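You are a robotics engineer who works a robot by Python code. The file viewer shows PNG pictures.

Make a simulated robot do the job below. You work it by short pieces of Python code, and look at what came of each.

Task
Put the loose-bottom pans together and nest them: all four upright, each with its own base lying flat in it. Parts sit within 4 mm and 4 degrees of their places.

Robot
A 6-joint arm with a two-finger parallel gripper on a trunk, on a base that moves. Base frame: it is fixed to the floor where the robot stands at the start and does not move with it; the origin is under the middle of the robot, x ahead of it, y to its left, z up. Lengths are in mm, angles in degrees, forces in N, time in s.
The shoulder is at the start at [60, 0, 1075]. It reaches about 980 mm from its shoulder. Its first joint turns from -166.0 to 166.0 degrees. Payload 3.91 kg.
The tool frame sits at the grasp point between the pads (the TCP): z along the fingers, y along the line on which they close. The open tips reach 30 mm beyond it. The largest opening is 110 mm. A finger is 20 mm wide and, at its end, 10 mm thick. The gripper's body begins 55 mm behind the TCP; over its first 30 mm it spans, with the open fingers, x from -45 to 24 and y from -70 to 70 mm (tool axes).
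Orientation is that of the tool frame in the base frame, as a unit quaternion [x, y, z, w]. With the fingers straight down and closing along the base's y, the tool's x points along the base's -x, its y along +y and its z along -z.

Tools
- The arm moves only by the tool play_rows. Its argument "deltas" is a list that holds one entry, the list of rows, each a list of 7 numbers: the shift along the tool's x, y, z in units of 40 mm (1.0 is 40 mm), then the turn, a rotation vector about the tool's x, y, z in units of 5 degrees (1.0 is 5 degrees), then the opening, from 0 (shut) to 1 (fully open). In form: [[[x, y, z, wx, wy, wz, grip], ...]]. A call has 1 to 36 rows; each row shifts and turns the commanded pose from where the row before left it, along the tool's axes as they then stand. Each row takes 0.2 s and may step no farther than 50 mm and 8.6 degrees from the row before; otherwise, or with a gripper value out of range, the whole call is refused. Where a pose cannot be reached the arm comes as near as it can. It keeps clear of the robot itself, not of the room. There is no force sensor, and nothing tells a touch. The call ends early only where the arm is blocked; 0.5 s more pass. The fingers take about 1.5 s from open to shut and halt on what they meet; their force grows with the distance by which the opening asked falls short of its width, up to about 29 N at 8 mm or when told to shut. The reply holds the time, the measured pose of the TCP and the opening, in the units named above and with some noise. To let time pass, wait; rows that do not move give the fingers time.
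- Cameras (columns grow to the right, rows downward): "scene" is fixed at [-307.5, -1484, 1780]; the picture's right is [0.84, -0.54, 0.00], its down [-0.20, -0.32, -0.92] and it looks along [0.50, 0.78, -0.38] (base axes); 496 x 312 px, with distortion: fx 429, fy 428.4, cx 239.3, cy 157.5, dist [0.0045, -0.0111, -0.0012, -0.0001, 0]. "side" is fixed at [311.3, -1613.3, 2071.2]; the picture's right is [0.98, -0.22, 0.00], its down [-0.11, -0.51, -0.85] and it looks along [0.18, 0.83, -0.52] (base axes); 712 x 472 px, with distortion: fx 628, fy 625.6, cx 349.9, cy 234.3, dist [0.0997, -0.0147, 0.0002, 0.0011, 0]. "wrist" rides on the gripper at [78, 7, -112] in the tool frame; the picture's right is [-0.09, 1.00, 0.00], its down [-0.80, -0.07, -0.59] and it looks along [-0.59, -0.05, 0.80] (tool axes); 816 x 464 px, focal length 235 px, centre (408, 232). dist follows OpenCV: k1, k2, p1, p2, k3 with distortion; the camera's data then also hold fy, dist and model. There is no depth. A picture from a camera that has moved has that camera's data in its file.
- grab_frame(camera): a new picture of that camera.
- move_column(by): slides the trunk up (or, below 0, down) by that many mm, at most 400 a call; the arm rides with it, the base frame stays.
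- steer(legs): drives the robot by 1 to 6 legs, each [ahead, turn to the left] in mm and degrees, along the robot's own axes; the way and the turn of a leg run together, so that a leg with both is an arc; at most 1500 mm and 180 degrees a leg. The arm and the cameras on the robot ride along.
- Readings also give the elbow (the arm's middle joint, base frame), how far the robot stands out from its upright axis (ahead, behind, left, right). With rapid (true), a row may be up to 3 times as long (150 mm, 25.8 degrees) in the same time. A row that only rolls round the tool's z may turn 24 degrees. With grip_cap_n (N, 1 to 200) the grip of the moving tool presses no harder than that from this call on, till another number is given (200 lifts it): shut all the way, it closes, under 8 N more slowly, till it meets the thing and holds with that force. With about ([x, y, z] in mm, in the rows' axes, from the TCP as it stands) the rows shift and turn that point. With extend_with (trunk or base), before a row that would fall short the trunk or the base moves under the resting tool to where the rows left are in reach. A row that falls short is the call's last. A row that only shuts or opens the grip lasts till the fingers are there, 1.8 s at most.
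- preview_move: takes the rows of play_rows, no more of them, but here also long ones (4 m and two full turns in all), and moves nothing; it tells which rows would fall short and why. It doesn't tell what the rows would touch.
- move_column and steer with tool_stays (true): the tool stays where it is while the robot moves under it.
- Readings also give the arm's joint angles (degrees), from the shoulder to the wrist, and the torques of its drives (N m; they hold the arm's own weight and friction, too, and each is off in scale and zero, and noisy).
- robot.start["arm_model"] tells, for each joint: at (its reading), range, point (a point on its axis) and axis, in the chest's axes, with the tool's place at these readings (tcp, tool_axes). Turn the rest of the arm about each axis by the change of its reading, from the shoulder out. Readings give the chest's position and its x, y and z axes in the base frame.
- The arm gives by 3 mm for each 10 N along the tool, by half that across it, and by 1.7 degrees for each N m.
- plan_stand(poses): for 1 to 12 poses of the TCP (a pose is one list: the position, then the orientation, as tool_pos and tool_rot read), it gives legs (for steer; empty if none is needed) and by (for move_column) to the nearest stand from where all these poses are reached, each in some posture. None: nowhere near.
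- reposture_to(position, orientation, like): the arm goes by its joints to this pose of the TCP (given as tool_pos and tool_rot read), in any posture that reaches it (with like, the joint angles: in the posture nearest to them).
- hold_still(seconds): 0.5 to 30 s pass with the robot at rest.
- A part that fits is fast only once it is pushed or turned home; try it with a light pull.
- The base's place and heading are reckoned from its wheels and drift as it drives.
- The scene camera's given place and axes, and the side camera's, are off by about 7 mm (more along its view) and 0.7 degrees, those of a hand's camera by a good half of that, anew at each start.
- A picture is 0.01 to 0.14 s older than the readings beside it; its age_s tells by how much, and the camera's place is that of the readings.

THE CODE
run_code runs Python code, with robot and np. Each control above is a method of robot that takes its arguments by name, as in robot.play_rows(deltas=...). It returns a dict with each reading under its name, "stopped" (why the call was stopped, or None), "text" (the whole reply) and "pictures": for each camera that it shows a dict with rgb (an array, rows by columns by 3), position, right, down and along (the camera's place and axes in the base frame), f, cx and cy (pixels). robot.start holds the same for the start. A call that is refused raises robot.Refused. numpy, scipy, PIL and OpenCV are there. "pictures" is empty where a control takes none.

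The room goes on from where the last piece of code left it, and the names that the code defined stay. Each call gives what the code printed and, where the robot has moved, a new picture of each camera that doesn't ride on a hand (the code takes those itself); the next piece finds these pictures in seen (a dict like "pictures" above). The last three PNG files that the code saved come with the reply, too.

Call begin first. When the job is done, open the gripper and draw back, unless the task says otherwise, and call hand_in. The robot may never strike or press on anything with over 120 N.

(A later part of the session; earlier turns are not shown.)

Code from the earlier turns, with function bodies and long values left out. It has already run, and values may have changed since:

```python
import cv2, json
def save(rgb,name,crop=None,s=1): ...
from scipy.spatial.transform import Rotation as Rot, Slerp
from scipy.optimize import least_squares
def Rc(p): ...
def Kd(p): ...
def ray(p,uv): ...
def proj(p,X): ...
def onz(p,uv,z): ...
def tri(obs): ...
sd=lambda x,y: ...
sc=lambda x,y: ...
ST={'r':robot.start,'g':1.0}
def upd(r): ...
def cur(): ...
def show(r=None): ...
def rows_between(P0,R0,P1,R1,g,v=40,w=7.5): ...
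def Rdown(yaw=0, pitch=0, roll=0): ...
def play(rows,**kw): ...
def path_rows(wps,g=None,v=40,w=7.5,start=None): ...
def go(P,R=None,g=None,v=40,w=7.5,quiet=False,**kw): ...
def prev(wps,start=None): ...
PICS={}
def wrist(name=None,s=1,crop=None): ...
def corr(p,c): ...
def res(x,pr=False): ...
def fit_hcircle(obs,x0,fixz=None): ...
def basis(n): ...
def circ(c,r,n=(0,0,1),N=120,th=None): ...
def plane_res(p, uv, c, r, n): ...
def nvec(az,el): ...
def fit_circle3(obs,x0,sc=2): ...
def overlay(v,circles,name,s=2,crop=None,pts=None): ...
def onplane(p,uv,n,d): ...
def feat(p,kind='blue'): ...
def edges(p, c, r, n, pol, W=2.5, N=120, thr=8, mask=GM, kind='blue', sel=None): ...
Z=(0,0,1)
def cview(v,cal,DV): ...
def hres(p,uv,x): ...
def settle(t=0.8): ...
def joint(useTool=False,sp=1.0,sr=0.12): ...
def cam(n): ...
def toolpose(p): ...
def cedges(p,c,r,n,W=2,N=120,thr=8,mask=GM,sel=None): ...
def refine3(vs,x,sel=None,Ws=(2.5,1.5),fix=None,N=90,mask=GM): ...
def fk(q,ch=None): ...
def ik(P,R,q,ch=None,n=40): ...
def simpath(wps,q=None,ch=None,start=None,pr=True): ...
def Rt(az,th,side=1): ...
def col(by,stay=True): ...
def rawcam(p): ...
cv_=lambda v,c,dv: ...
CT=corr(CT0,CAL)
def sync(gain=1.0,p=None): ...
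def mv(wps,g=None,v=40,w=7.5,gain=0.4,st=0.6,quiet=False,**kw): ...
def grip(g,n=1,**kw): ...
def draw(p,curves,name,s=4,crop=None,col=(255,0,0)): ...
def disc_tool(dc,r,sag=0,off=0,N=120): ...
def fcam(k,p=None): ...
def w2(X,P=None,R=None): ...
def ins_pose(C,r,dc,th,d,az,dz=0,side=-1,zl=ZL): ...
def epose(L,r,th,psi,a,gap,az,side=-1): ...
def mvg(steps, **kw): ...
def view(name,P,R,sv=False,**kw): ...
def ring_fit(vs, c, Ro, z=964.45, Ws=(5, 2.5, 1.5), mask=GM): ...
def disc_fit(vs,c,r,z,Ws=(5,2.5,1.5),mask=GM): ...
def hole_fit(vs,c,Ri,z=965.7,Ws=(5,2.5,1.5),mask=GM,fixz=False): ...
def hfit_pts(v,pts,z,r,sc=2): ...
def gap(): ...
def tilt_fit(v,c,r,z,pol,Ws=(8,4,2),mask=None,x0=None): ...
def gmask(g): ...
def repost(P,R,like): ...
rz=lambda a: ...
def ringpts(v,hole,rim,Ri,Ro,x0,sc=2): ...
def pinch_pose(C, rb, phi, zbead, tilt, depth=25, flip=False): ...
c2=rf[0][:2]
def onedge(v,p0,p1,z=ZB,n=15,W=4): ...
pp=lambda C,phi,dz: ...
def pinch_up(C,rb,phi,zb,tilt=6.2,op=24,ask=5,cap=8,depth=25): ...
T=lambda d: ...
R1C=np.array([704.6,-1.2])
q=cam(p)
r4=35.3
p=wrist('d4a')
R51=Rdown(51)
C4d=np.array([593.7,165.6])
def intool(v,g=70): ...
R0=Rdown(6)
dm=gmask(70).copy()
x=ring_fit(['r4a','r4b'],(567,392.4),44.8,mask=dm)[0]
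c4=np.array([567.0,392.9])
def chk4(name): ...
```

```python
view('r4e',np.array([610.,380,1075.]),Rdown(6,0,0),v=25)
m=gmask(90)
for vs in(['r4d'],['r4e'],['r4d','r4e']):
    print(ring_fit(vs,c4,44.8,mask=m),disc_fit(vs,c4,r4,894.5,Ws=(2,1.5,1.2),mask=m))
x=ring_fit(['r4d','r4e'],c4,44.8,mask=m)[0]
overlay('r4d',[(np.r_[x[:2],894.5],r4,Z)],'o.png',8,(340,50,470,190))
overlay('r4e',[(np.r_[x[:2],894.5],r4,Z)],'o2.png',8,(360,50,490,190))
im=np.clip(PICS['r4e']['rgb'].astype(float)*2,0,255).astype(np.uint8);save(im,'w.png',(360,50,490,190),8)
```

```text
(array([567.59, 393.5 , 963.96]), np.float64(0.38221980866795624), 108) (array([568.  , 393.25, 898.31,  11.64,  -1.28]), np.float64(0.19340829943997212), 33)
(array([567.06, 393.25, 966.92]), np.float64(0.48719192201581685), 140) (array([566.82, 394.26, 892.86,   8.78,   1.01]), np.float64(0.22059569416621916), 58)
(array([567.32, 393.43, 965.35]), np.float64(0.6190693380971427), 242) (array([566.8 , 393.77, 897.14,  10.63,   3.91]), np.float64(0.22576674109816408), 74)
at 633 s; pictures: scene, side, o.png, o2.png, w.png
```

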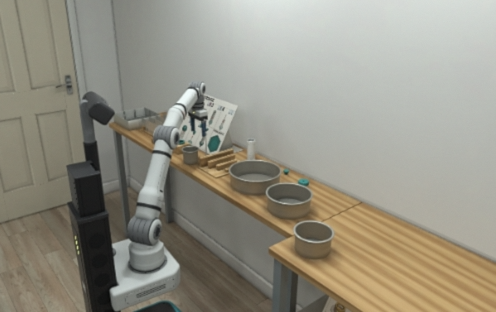

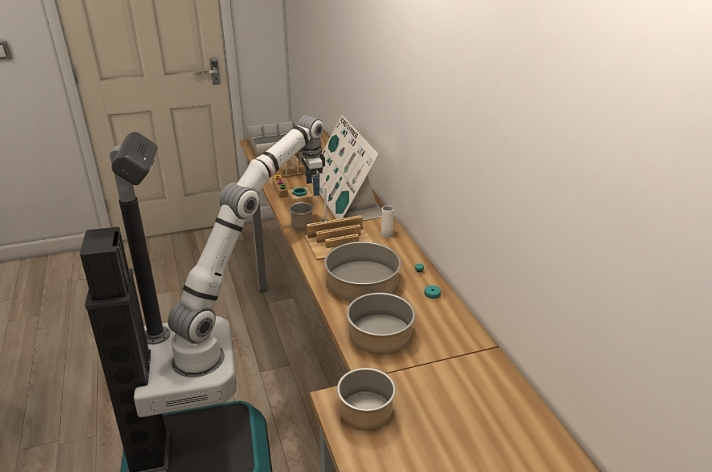

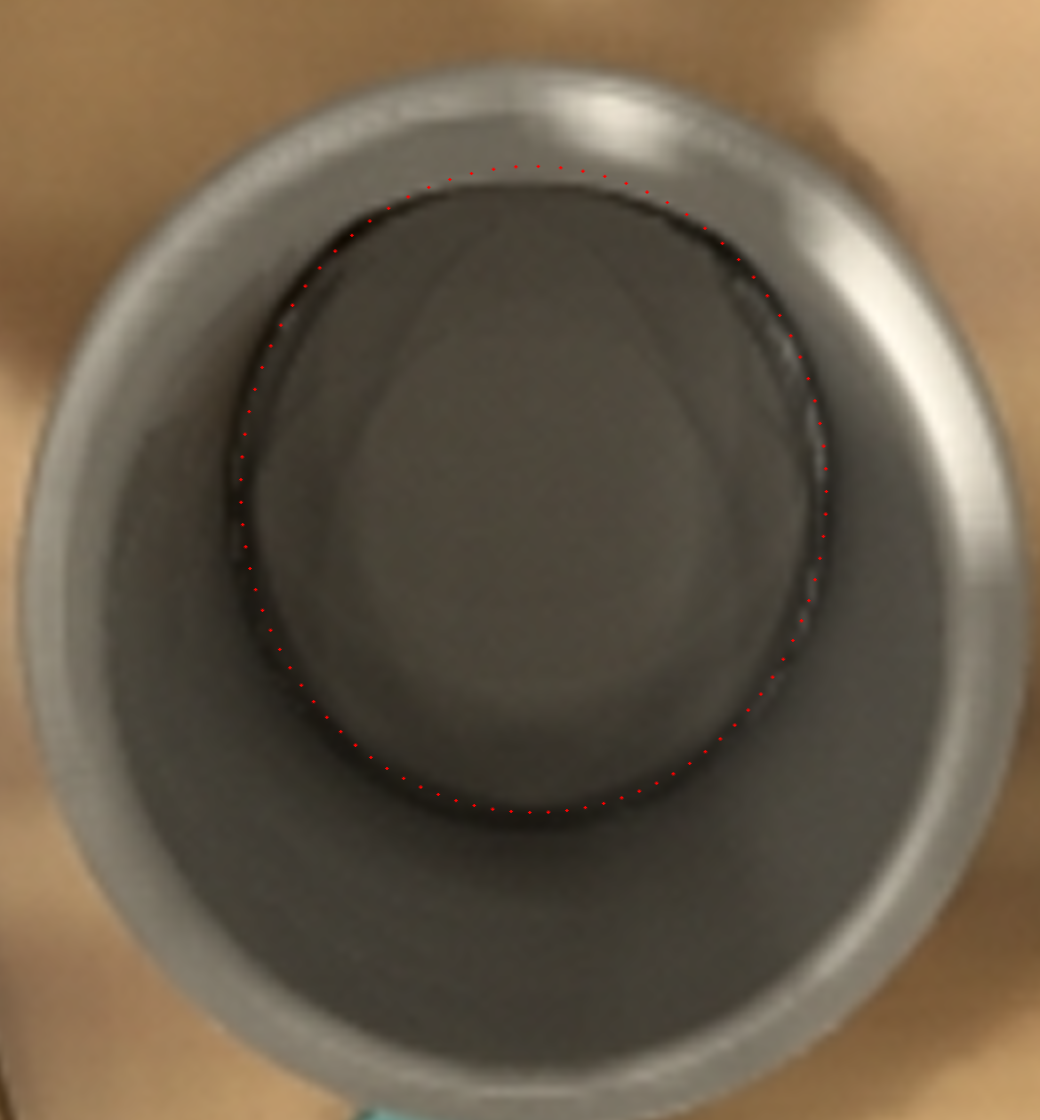

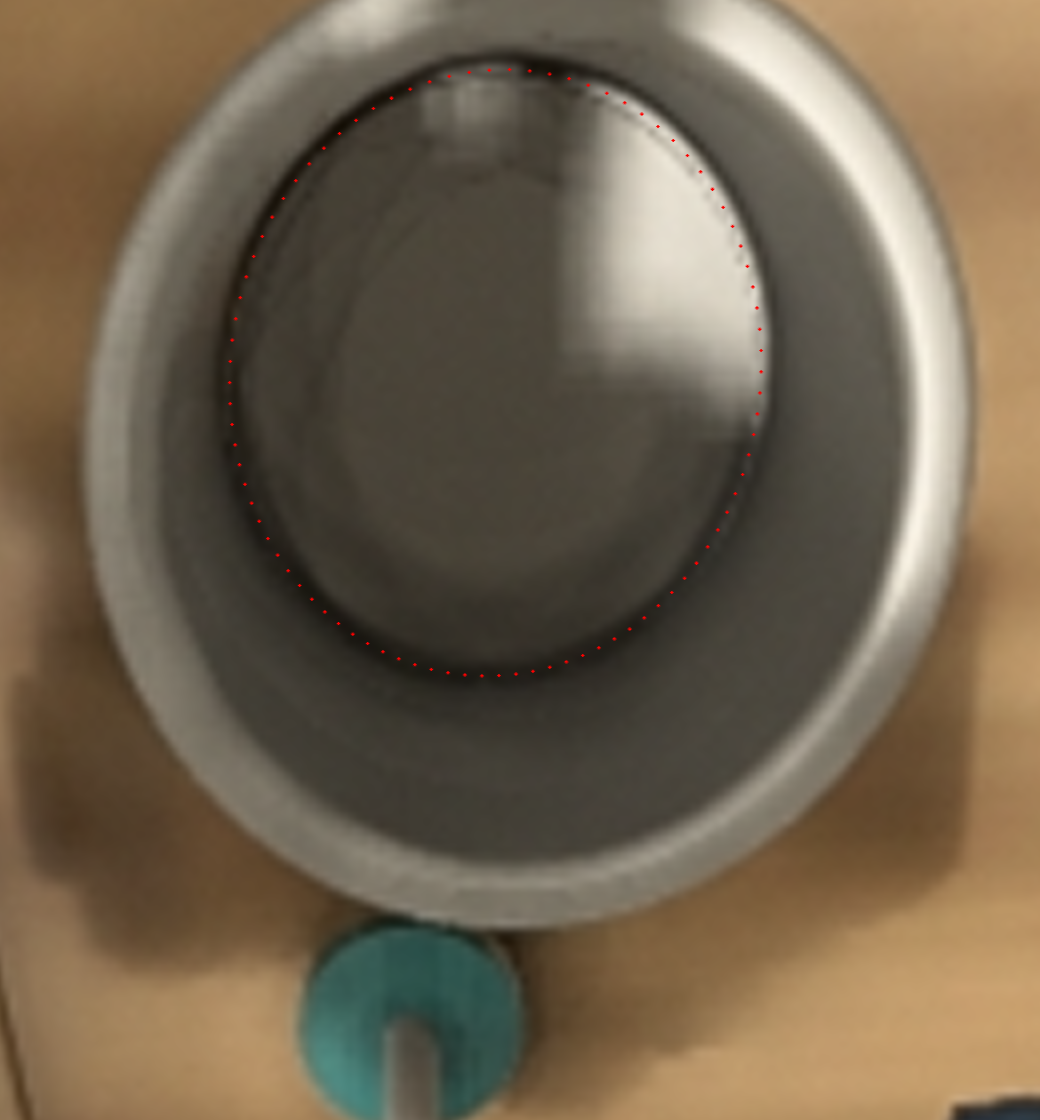

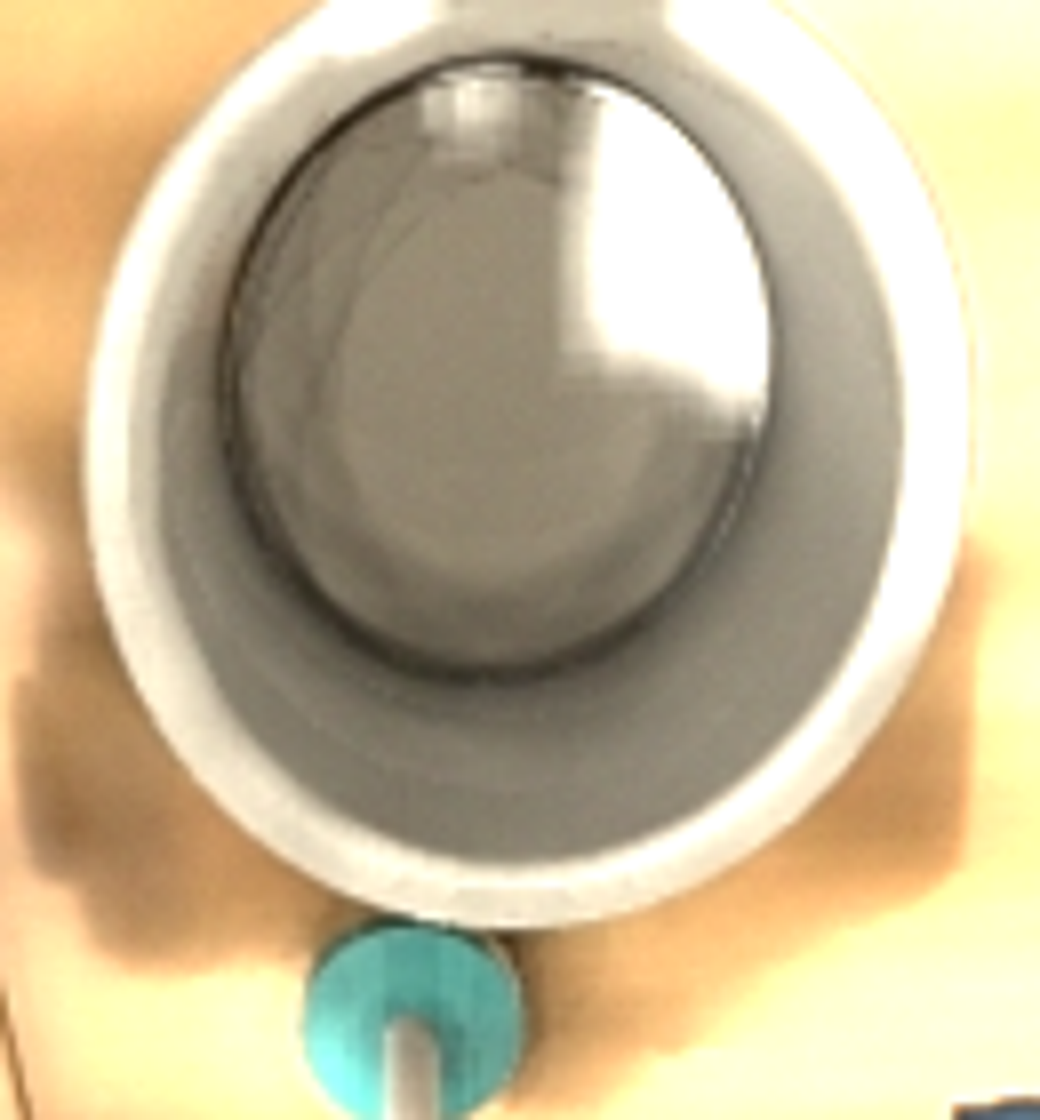

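```python
c4=np.array([567.2,393.3])
mv((np.array([590.,300,1100]),Rdown(0)),g=24/110,v=50)
view('n1a',np.array([700.,40,1090]),Rdown(0),v=60)
view('n1b',np.array([730.,-60,1090]),Rdown(0),v=50)
view('n2a',np.array([700.,-200,1070]),Rdown(0),v=50)
view('n2b',np.array([710.,-280,1060]),Rdown(0),v=50)
m=gmask(24)
for vs in(['n1a'],['n1b'],['n1a','n1b']): print('1',ring_fit(vs,R1C,121,mask=m))
for vs in(['n2a'],['n2b'],['n2a','n2b']): print('2',ring_fit(vs,c2,95.6,mask=m))
print(disc_fit(['n1a','n1b'],R1C,111.5,894.5,mask=m))
print(disc_fit(['n2a','n2b'],c2,86,894.5,mask=m))
g=gap();p=PICS['n2b']
cv=[np.array([(9,sg*(g/2+t),z) for z in np.linspace(-50,30,41)]) for sg in(1,-1) for t in(0,10,15)]
q=dict(CT);q['rgb']=p['rgb']
draw(q,cv,'o.png',8,(330,180,480,300));save(PICS['n1b']['rgb'],'w.png',None,2);print(g)
```

```text
at [ 590.5  300.  1102. ] err [0.5 0.  2. ] [0.   0.   0.23] gap 65.2 q [-34.9, 20.2, 0.0, 56.8, -0.1, 103.2, 34.7] tq [0.08, -17.88, 0.06, -8.05, -0.05, -0.11, 0.06]
Traceback (most recent call last):
  File "code89", line 4, in <module>
    view('n1a',np.array([700.,40,1090]),Rdown(0),v=60)
    ~~~~^^^^^^^^^^^^^^^^^^^^^^^^^^^^^^^^^^^^^^^^^^^^^^
  File "code32", line 5, in view
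    mv((P,R),quiet=True,st=0.8,**kw);p=wrist();PICS[name]=p
    ~~^^^^^^^^^^^^^^^^^^^^^^^^^^^^^^
  File "code24", line 13, in mv
    r=play(rows,**kw)
  File "code3", line 27, in play
    r=upd(robot.play_rows(deltas=[rows[i:i+36]],**kw))
          ~~~~~~~~~~~~~~~^^^^^^^^^^^^^^^^^^^^^^^^^^^^
Refused: row 1 steps farther than a row can; nothing moved
at 635 s; pictures: scene, side
```

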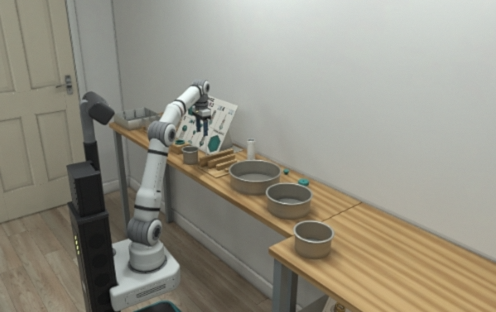

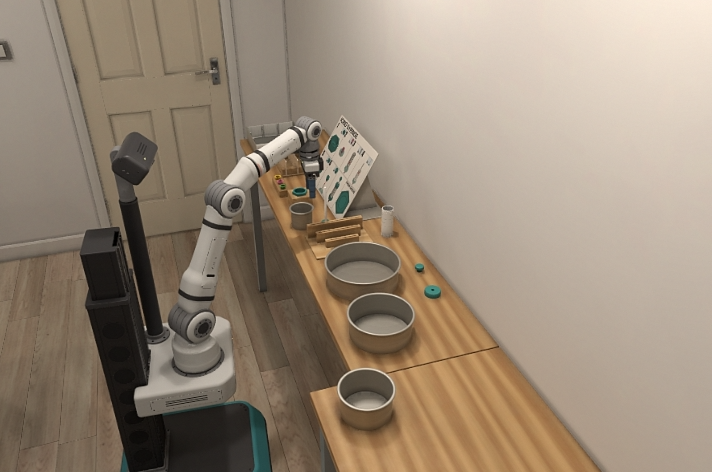

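```python
view('n1a',np.array([700.,40,1090]),Rdown(0),v=35)
view('n1b',np.array([730.,-60,1090]),Rdown(0),v=35)
view('n2a',np.array([700.,-200,1070]),Rdown(0),v=35)
view('n2b',np.array([710.,-280,1060]),Rdown(0),v=35)
m=gmask(24)
for vs in(['n1a'],['n1b'],['n1a','n1b']): print('1',ring_fit(vs,R1C,121,mask=m))
for vs in(['n2a'],['n2b'],['n2a','n2b']): print('2',ring_fit(vs,c2,95.6,mask=m))
print(disc_fit(['n1a','n1b'],R1C,111.5,894.5,mask=m))
print(disc_fit(['n2a','n2b'],c2,86,894.5,mask=m))
g=gap();p=PICS['n2b']
cv=[np.array([(9,sg*(g/2+t),z) for z in np.linspace(-50,30,41)]) for sg in(1,-1) for t in(0,10,15)]
q=dict(CT);q['rgb']=p['rgb']
draw(q,cv,'o.png',8,(330,180,480,300));save(PICS['n1b']['rgb'],'w.png',None,2);print(g)
```

```text
1 (array([704.46,  -1.73, 964.36]), np.float64(0.3868409731479227), 137)
1 (array([703.7 ,  -1.53, 965.56]), np.float64(0.2796006832966956), 107)
1 (array([704.26,  -1.63, 964.99]), np.float64(0.3433621749720073), 224)
2 (array([ 694.52, -266.27,  964.21]), np.float64(0.32356609891176724), 147)
2 (array([ 694.19, -265.83,  965.89]), np.float64(0.28244867889968067), 118)
2 (array([ 694.44, -265.94,  965.24]), np.float64(0.474074320807999), 251)
(array([706.54,  -2.35, 895.45,   0.86,  -1.06]), np.float64(0.17324979985830555), 118)
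(array([ 695.05, -266.46,  895.04,    0.16,   -1.85]), np.float64(0.277980086650363), 120)
23.7
at 646 s; pictures: scene, side, o.png, w.png
```

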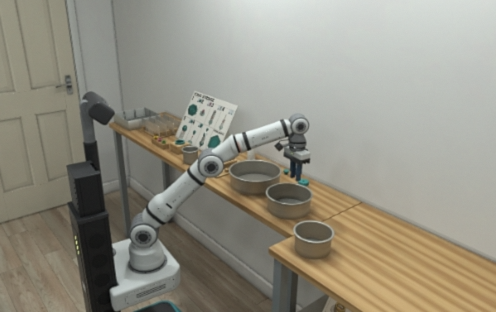

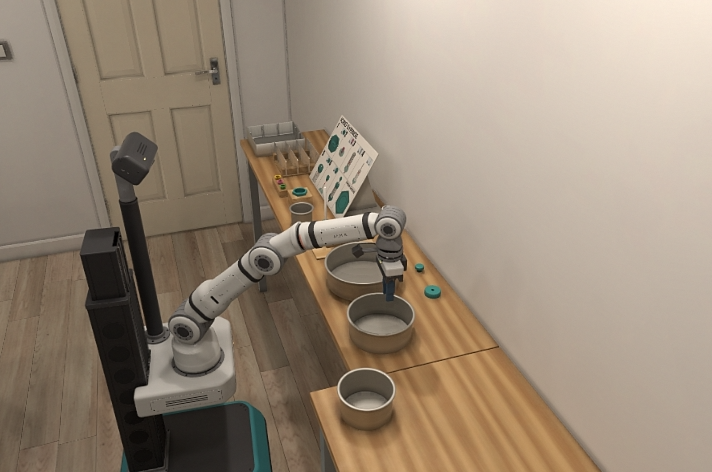

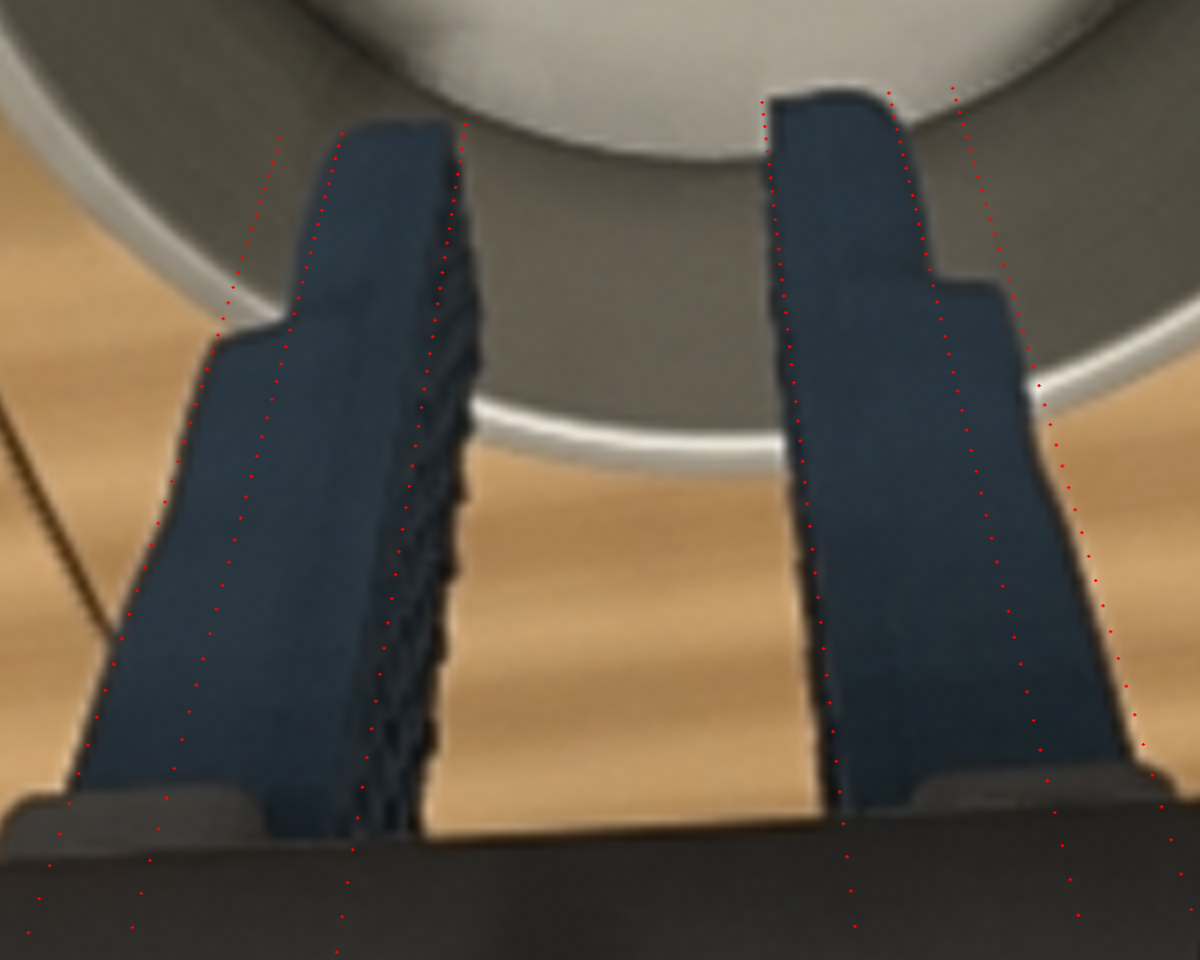

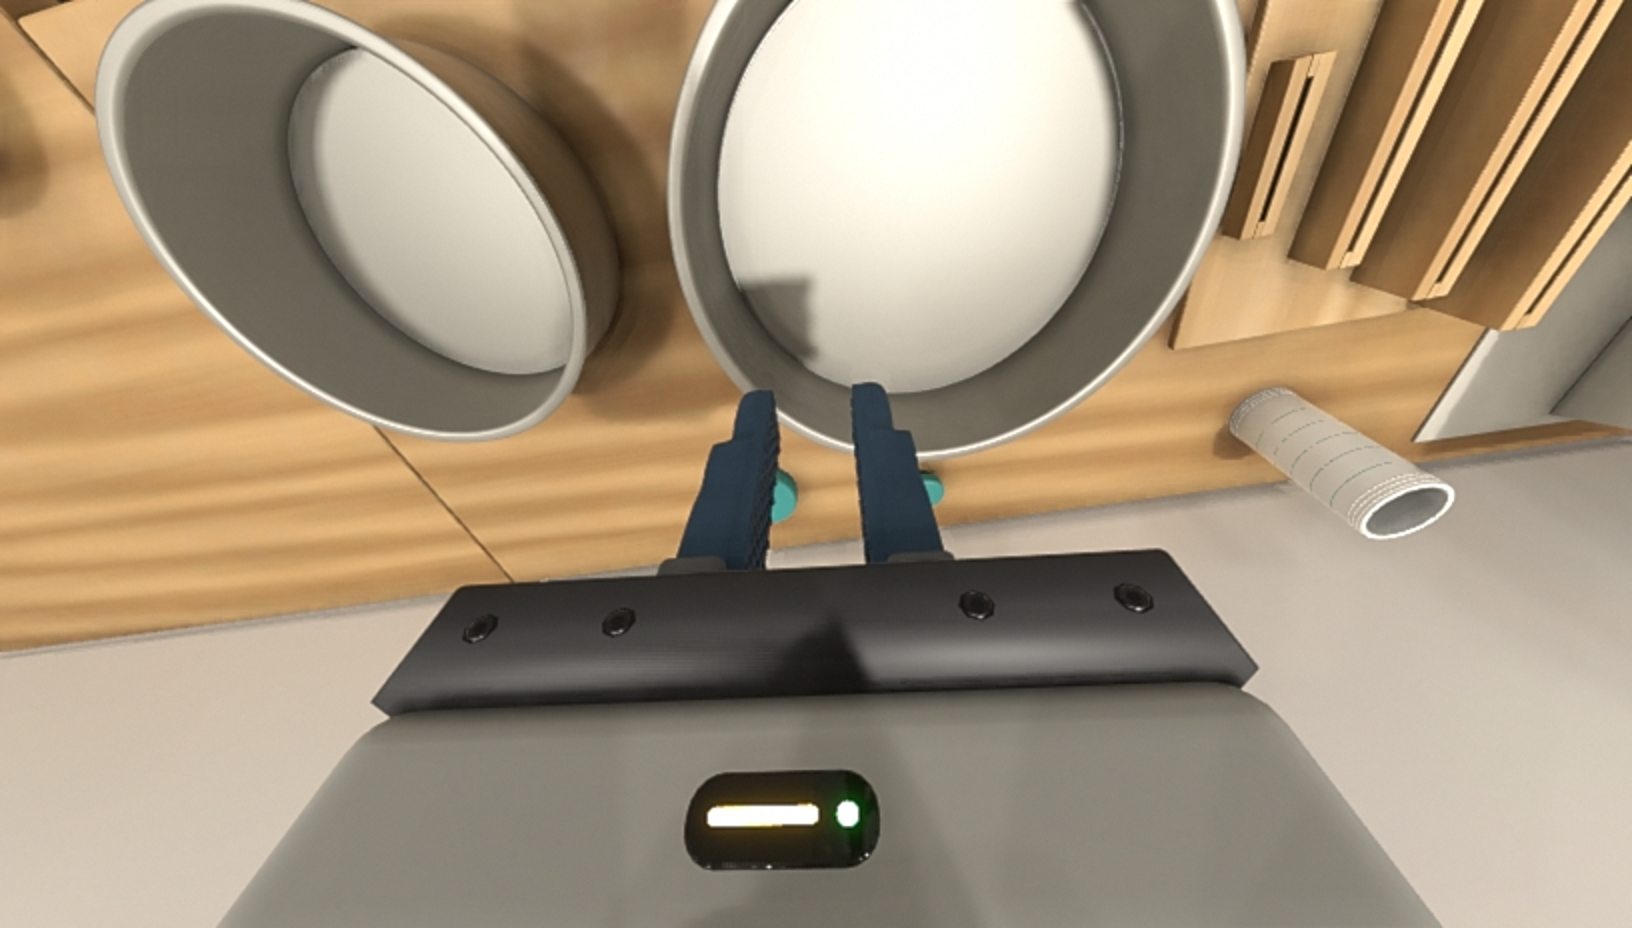

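```python
R1C=np.array([704.3,-1.6]);c2=np.array([694.4,-266.0])
mv((np.array([694.,-170,1060]),Rdown(0)),v=30)
col(200);settle();sync(1.0)
pinch_up(c2,92.5,90,963,tilt=6.3,op=24,ask=4.5,cap=10)
wrist('p2a');print(ring_fit(['p2a'],c2,95.6,mask=gmask(8)))
```

```text
at [ 694.8 -170.  1058.3] err [ 0.8  0.  -1.7] [-0.11  0.11 -0.34] gap 23.7 q [17.6, 24.7, 0.0, 56.7, -0.2, 98.6, -17.4] tq [0.23, -19.44, 0.07, -8.33, -0.08, -0.06, 0.05]
column [99.4, 0.0, 1022.1] None
t 651.8 pos [ 695.2 -169.9 1057.9] x [-1.0, 0.006, 0.002] z [-0.002, -0.002, -1.0] gap 23.7 q [17.6, 25.2, 0.0, 86.7, -0.3, 68.1, -17.2] stop None
at [ 695.5 -176.5  937.4] err [ 1.1  -0.26 -0.75] [-0.35 -0.2   0.47] gap 23.7 q [16.0, 31.7, 0.0, 96.6, -8.2, 49.9, -11.2] tq [0.15, -20.95, 0.12, -7.4, -0.18, -0.11, 0.06]
gap 12.9 pos [ 695.9 -177.   936.3] None
gap 8.1 pos [ 695.4 -178.   937.6] None
(array([ 693.76, -268.01,  963.82]), np.float64(0.43410992926059866), 30)
at 661 s; pictures: scene, side, p2a.png
```

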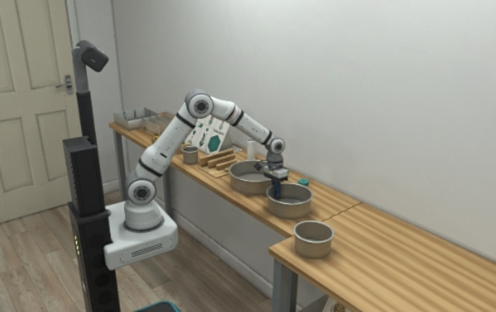

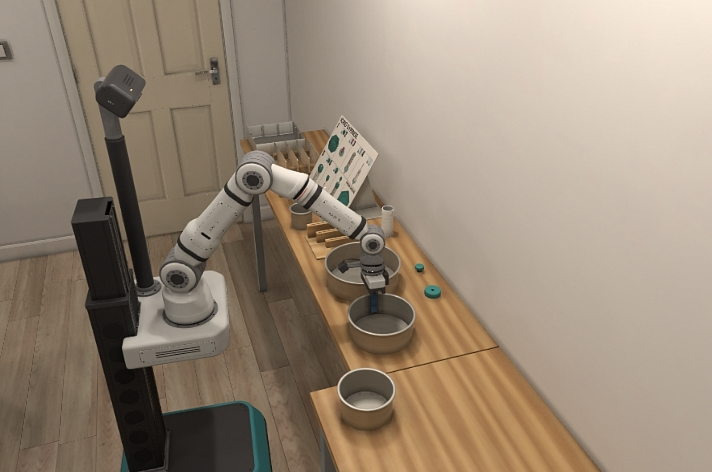

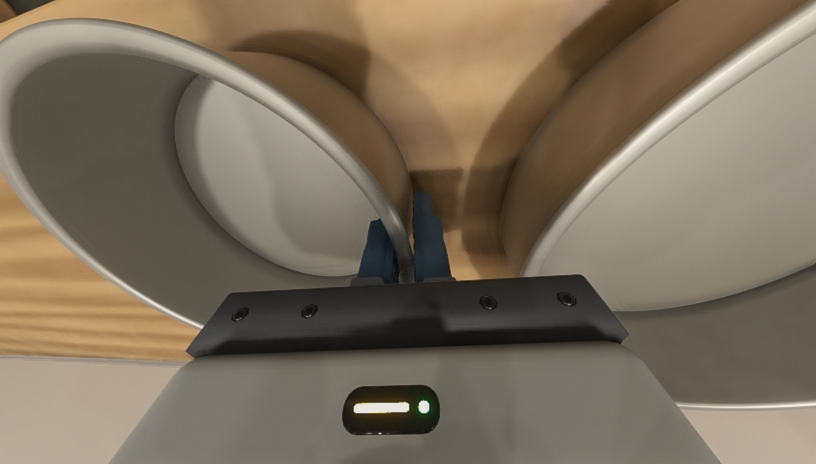

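```python
Pp,Rp=pinch_pose(c2,92.5,90,963,6.3)
mv((Pp+[0,0,12],Rp),v=4,gain=0)
wrist('p2b')
m8=gmask(8)
def rimfit(v,c,Ro,z,mask,Ws=(8,4,2,1.5),x0=None):
    x=np.array([c[0],c[1],z,0,0],float) if x0 is None else np.array(x0,float);q=cam(v);nn=lambda x:(np.radians(x[3]),np.radians(x[4]),1)
    for W in Ws:
        E=[(dr,edges(q,x[:3],Ro+dr,nn(x),pol,W,120,thr=8,mask=mask)) for dr,pol in((0,-1),(-5.45,1))]
        s_=least_squares(lambda y:np.concatenate([plane_res(q,e,(x+y)[:3],Ro+dr,nn(x+y)) for dr,e in E if len(e)>3]),np.zeros(5),loss='soft_l1',f_scale=0.4,jac='3-point');x+=s_.x
    return x,np.median(np.abs(s_.fun)),len(s_.fun)
print(rimfit('p2a',c2,95.6,964.5,m8),rimfit('p2b',c2,95.6,976,m8))
a=PICS['p2a']['rgb'].astype(float).mean(2);b=PICS['p2b']['rgb'].astype(float).mean(2)
save(np.dstack([a,b,b]).astype(np.uint8),'o.png',(0,0,520,350),3);print(gap())
```

```text
at [ 695.4 -177.2  950.9] err [ 1.   -0.96  0.75] [ 0.34 -0.09  0.46] gap 8.1 q [16.2, 30.8, 0.0, 95.8, -7.3, 51.7, -12.1] tq [0.27, -22.89, -0.05, -8.45, -0.41, -0.17, 0.06]
(array([ 695.68, -262.53,  968.54,    1.13,   -1.72]), np.float64(0.28298636283334666), 58) (array([ 695.79, -268.78,  975.68,   -0.61,   -0.45]), np.float64(0.3219578478825799), 76)
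8.1
at 663 s; pictures: scene, side, p2b.png, o.png
```

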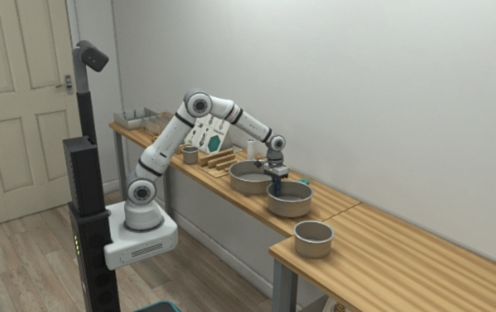

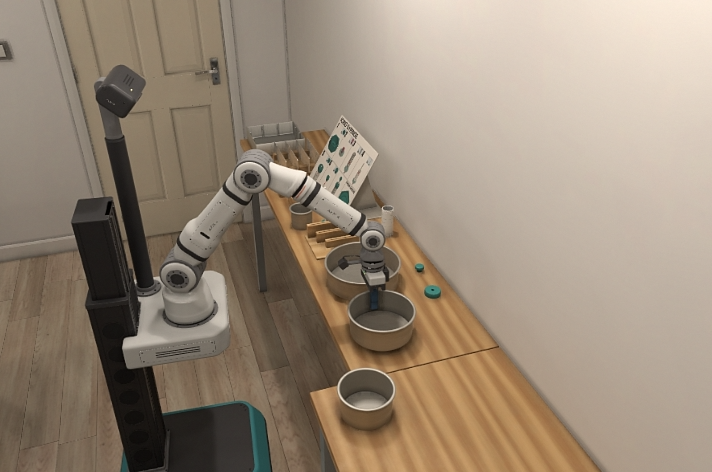

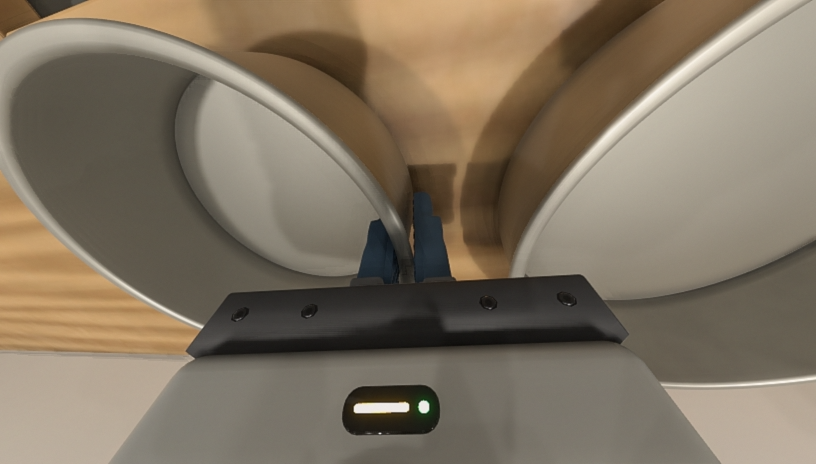

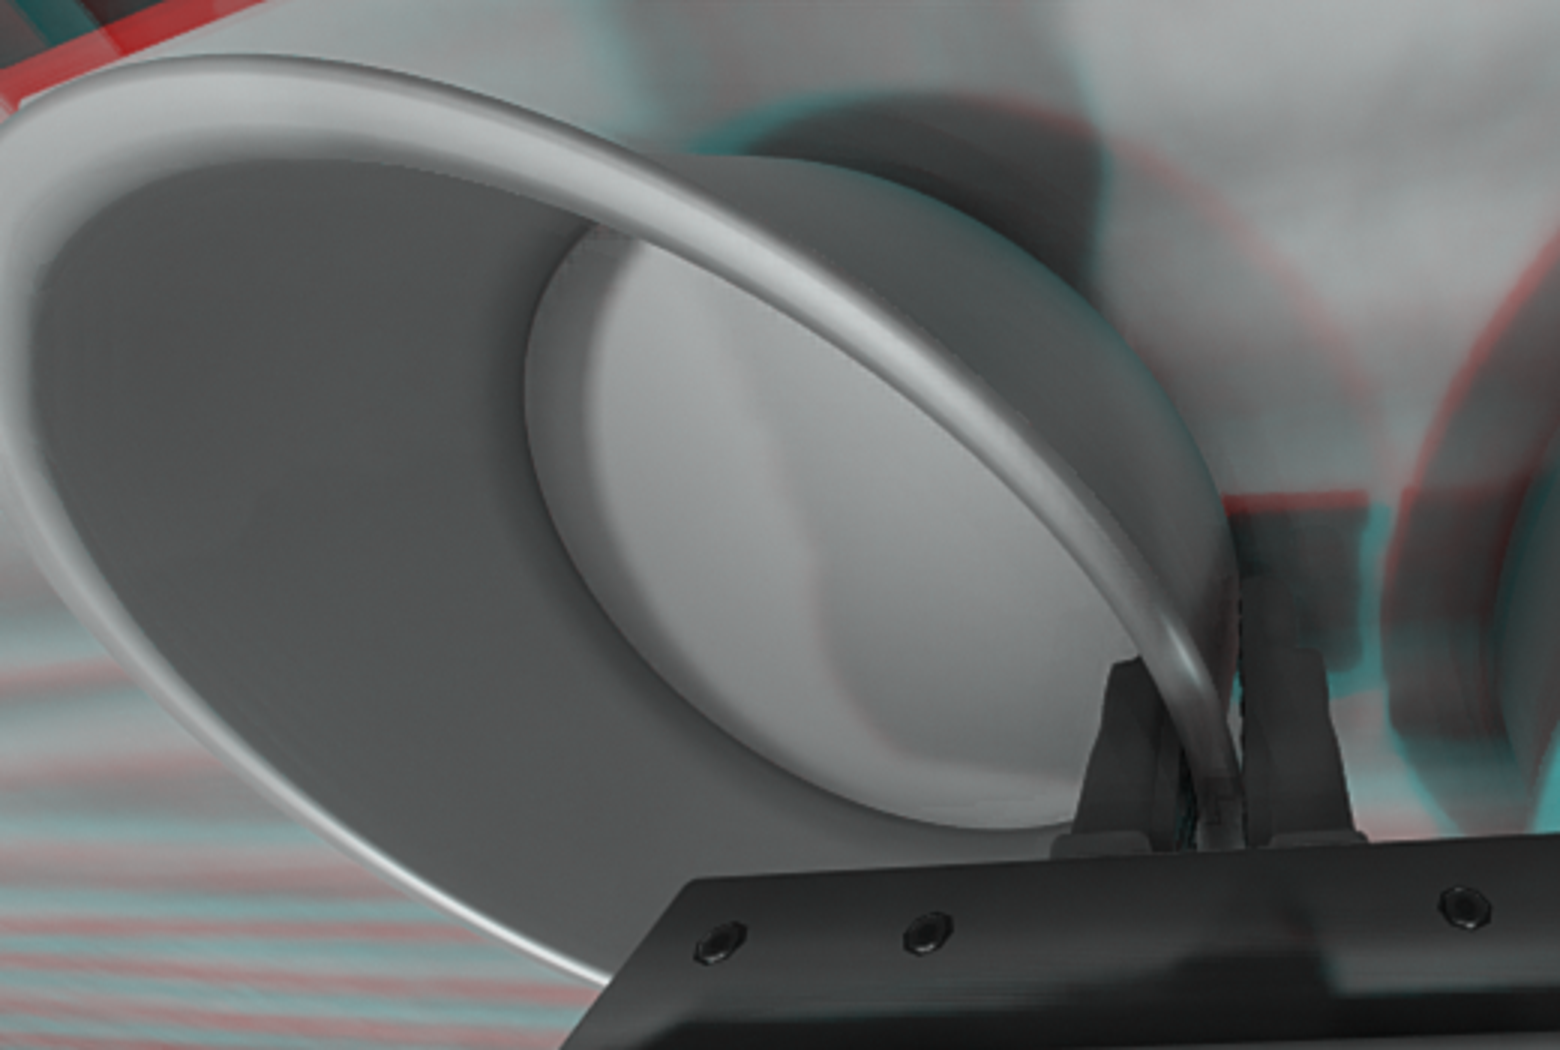

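```python
Pq,Rq=pinch_pose(R1C,92.5,90,963+4.5,6.3)
mv((Pp+[0,0,105],Rp),v=15)
assert 7<gap()<10
mv((Pq+[0,0,100],Rq),v=20)
wrist('p2c')
assert 7<gap()<10
mv((Pq+[0,0,55],Rq),v=10)
mv((Pq+[0,0,25],Rq),v=8)
wrist('p2d')
P,R=toolpose(PICS['p2d']);print(P-Pq,np.degrees(Rot.from_matrix(R@Rq.T).as_rotvec()))
overlay('p2d',[(np.r_[R1C,964.45],121,Z),(np.r_[R1C,964.45],115.5,Z),(np.r_[R1C,964.45+29.5],95.6,Z),(np.r_[R1C,964.45+29.5],90.1,Z)],'o.png',3,(0,0,560,380))
```

```text
at [ 695.4 -176.7 1043.4] err [ 1.   -0.46  0.25] [ 0.11 -0.24 -0.1 ] gap 8.1 q [16.1, 25.1, 0.0, 89.5, -6.6, 63.6, -13.2] tq [0.23, -21.55, 0.01, -9.47, -0.46, -0.19, 0.06]
at [ 702.7   86.7 1041.7] err [-1.6  -1.46 -0.95] [ 0.23 -0.01 -0.23] gap 8.1 q [-11.4, 25.0, 0.0, 89.8, -6.7, 66.6, 14.3] tq [0.27, -21.53, 0.08, -9.01, -0.48, 0.07, 0.06]
at [706.   88.7 998.5] err [1.7  0.54 0.85] [ 0.11 -0.01 -0.23] gap 8.1 q [-11.6, 27.6, 0.0, 93.0, -7.0, 60.9, 15.2] tq [0.21, -22.14, 0.08, -8.73, -0.46, 0.12, 0.06]
at [704.9  88.6 967.3] err [ 0.6   0.44 -0.35] [-0.24  0.03  0.46] gap 8.1 q [-11.6, 29.5, 0.0, 95.2, -7.6, 56.8, 15.5] tq [0.2, -22.65, -0.03, -8.51, -0.44, 0.09, 0.05]
[ 0.65  0.15 24.71] [-0.2   0.02  0.4 ]
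at 673 s; pictures: scene, side, p2c.png, p2d.png, o.png
```

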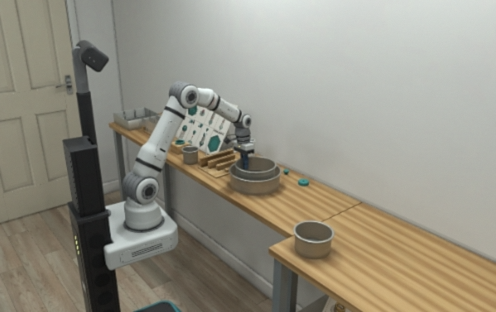

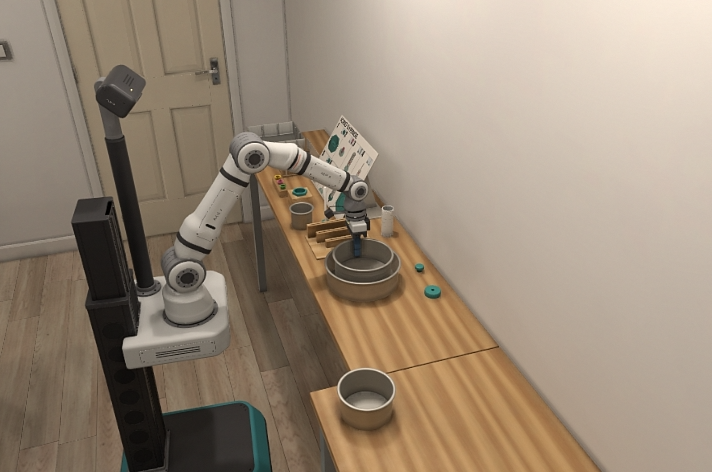

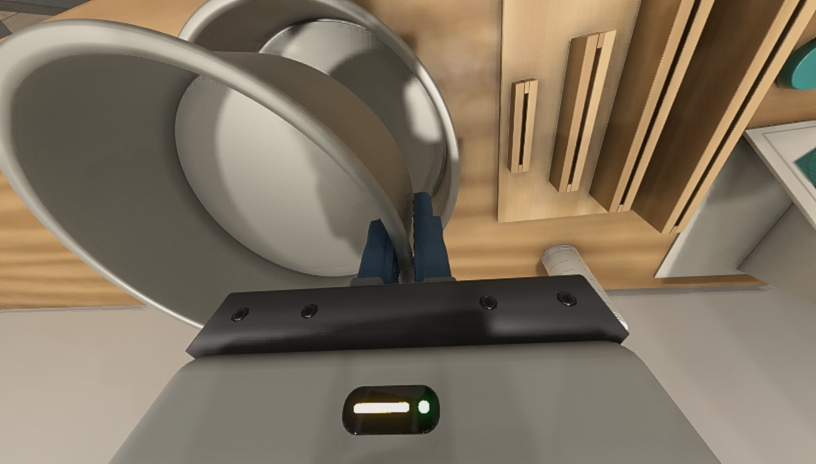

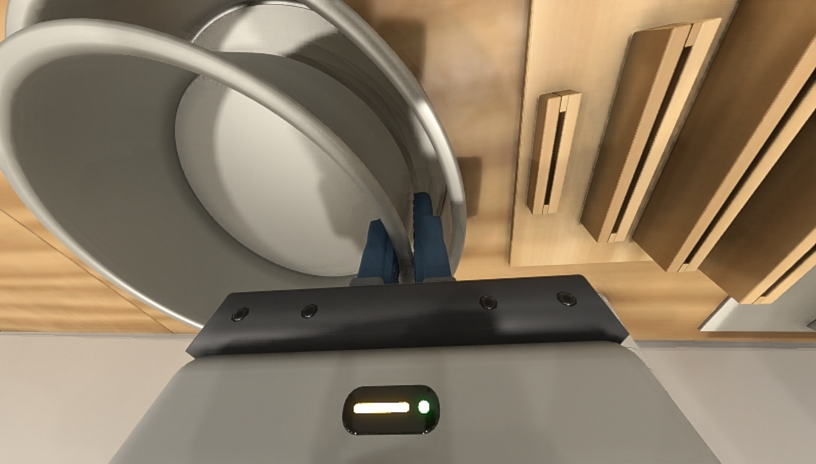

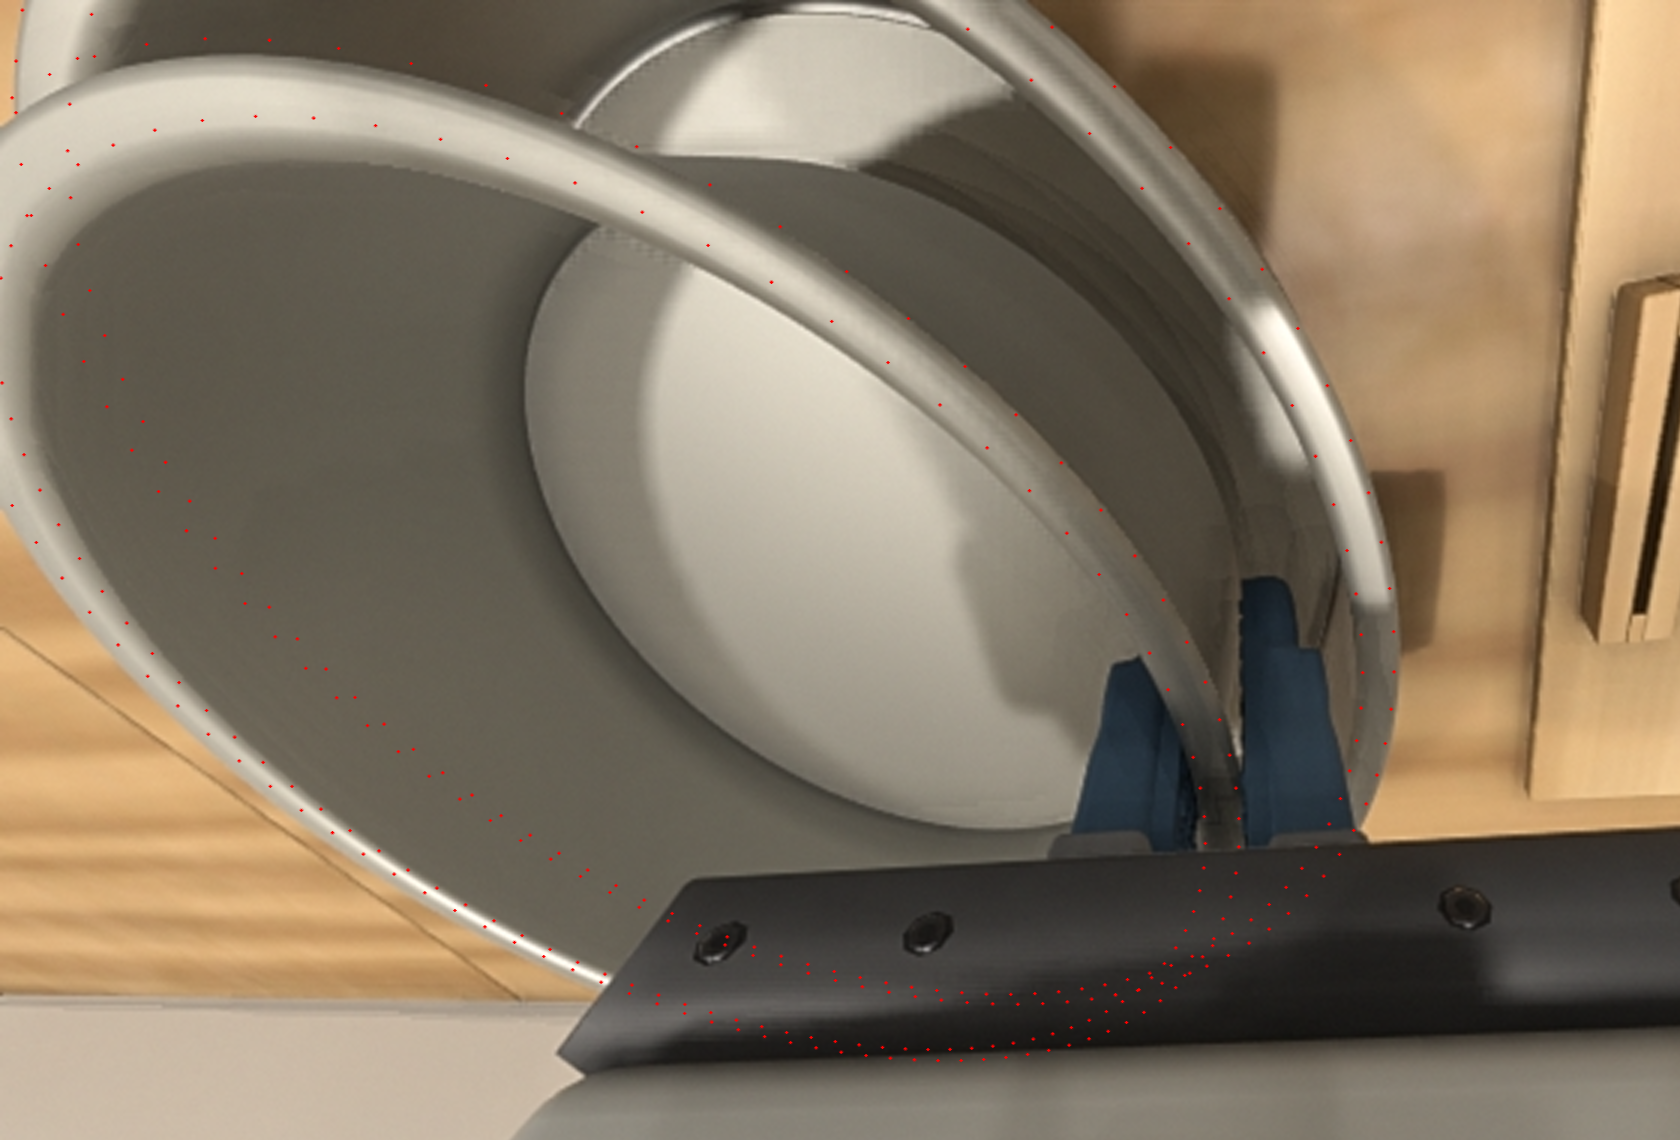

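```python
Pq2=Pq+[-0.4,0,0]
mv((Pq2+[0,0,12],Rq),v=5)
mv((Pq2+[0,0,4],Rq),v=3)
for dz in (2,0.5,-1):
    mv((Pq2+[0,0,dz],Rq),v=1.5,gain=0)
wrist('p2e')
P,R=toolpose(PICS['p2e']);print(P-Pq,np.degrees(Rot.from_matrix(R@Rq.T).as_rotvec()))
```

```text
at [704.   88.4 953.9] err [ 0.1   0.24 -0.75] [-0.12  0.33 -0.25] gap 8.1 q [-11.5, 30.4, 0.0, 95.8, -7.5, 55.5, 16.0] tq [0.63, -23.03, -0.06, -8.03, -0.42, -0.01, 0.03]
at [704.3  86.6 945.9] err [ 0.4  -1.56 -0.75] [-0.12  0.33 -0.25] gap 8.1 q [-11.5, 31.0, 0.0, 96.2, -7.6, 54.5, 16.1] tq [0.16, -22.5, -0.02, -8.29, -0.42, 0.09, 0.06]
at [704.   88.5 944.8] err [0.1  0.34 0.15] [ 0.11 -0.1   0.35] gap 8.1 q [-11.5, 30.9, 0.0, 96.8, -7.6, 53.6, 15.7] tq [0.16, -22.76, 0.07, -8.06, -0.42, 0.09, 0.05]
at [703.2  87.8 944.4] err [-0.7  -0.36  1.25] [ 0.11 -0.1   0.35] gap 8.1 q [-11.5, 31.0, 0.0, 96.9, -7.6, 53.4, 15.7] tq [0.13, -22.57, 0.12, -8.26, -0.45, 0.05, 0.04]
at [702.8  87.1 943.2] err [-1.1  -1.06  1.55] [ 0.11 -0.1   0.35] gap 8.1 q [-11.5, 31.1, 0.0, 96.9, -7.6, 53.3, 15.8] tq [0.14, -22.66, -0.02, -8.12, -0.42, 0.08, 0.04]
[-0.98 -0.8  -0.02] [ 0.16 -0.13  0.34]
at 680 s; pictures: scene, side, p2e.png
```

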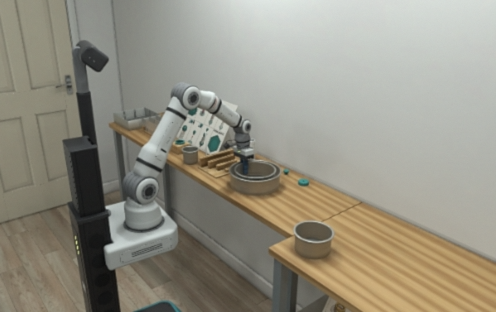

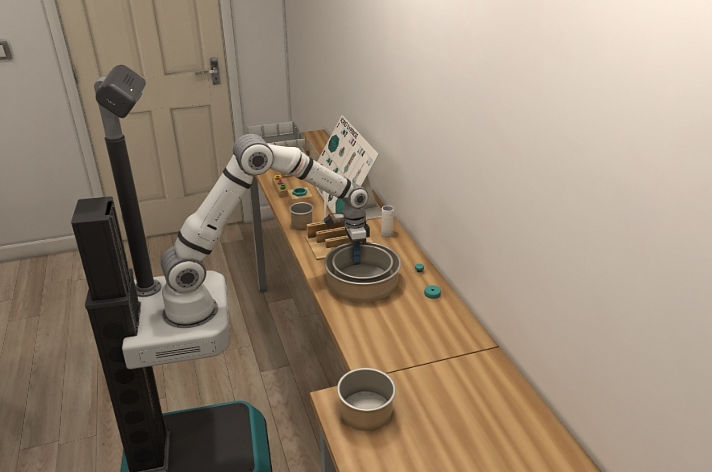

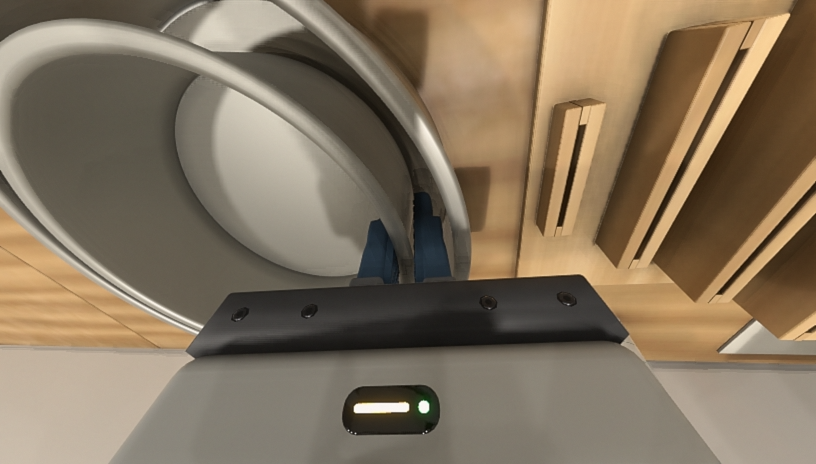

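```python
Pq2=Pq+[0,0.7,0]
for dz in (-2,-3,-4):
    mv((Pq2+[0,0,dz],Rq),v=1.5,gain=0)
    tq=ST['r']['joint torques']
    if tq[1]>-21.0: break
wrist('p2e')
P,R=toolpose(PICS['p2e']);print(dz,P-Pq,np.degrees(Rot.from_matrix(R@Rq.T).as_rotvec()))
```

```text
at [703.   87.3 943.1] err [-1.3  -1.56  2.45] [ 0.11 -0.1   0.35] gap 8.1 q [-11.5, 31.2, 0.0, 96.8, -7.7, 53.3, 15.8] tq [-0.23, -20.57, 0.07, -7.02, -0.24, 0.05, 0.05]
-2 [-0.77 -0.59 -0.06] [ 0.13 -0.13  0.34]
at 681 s; pictures: scene, side, p2e.png
```

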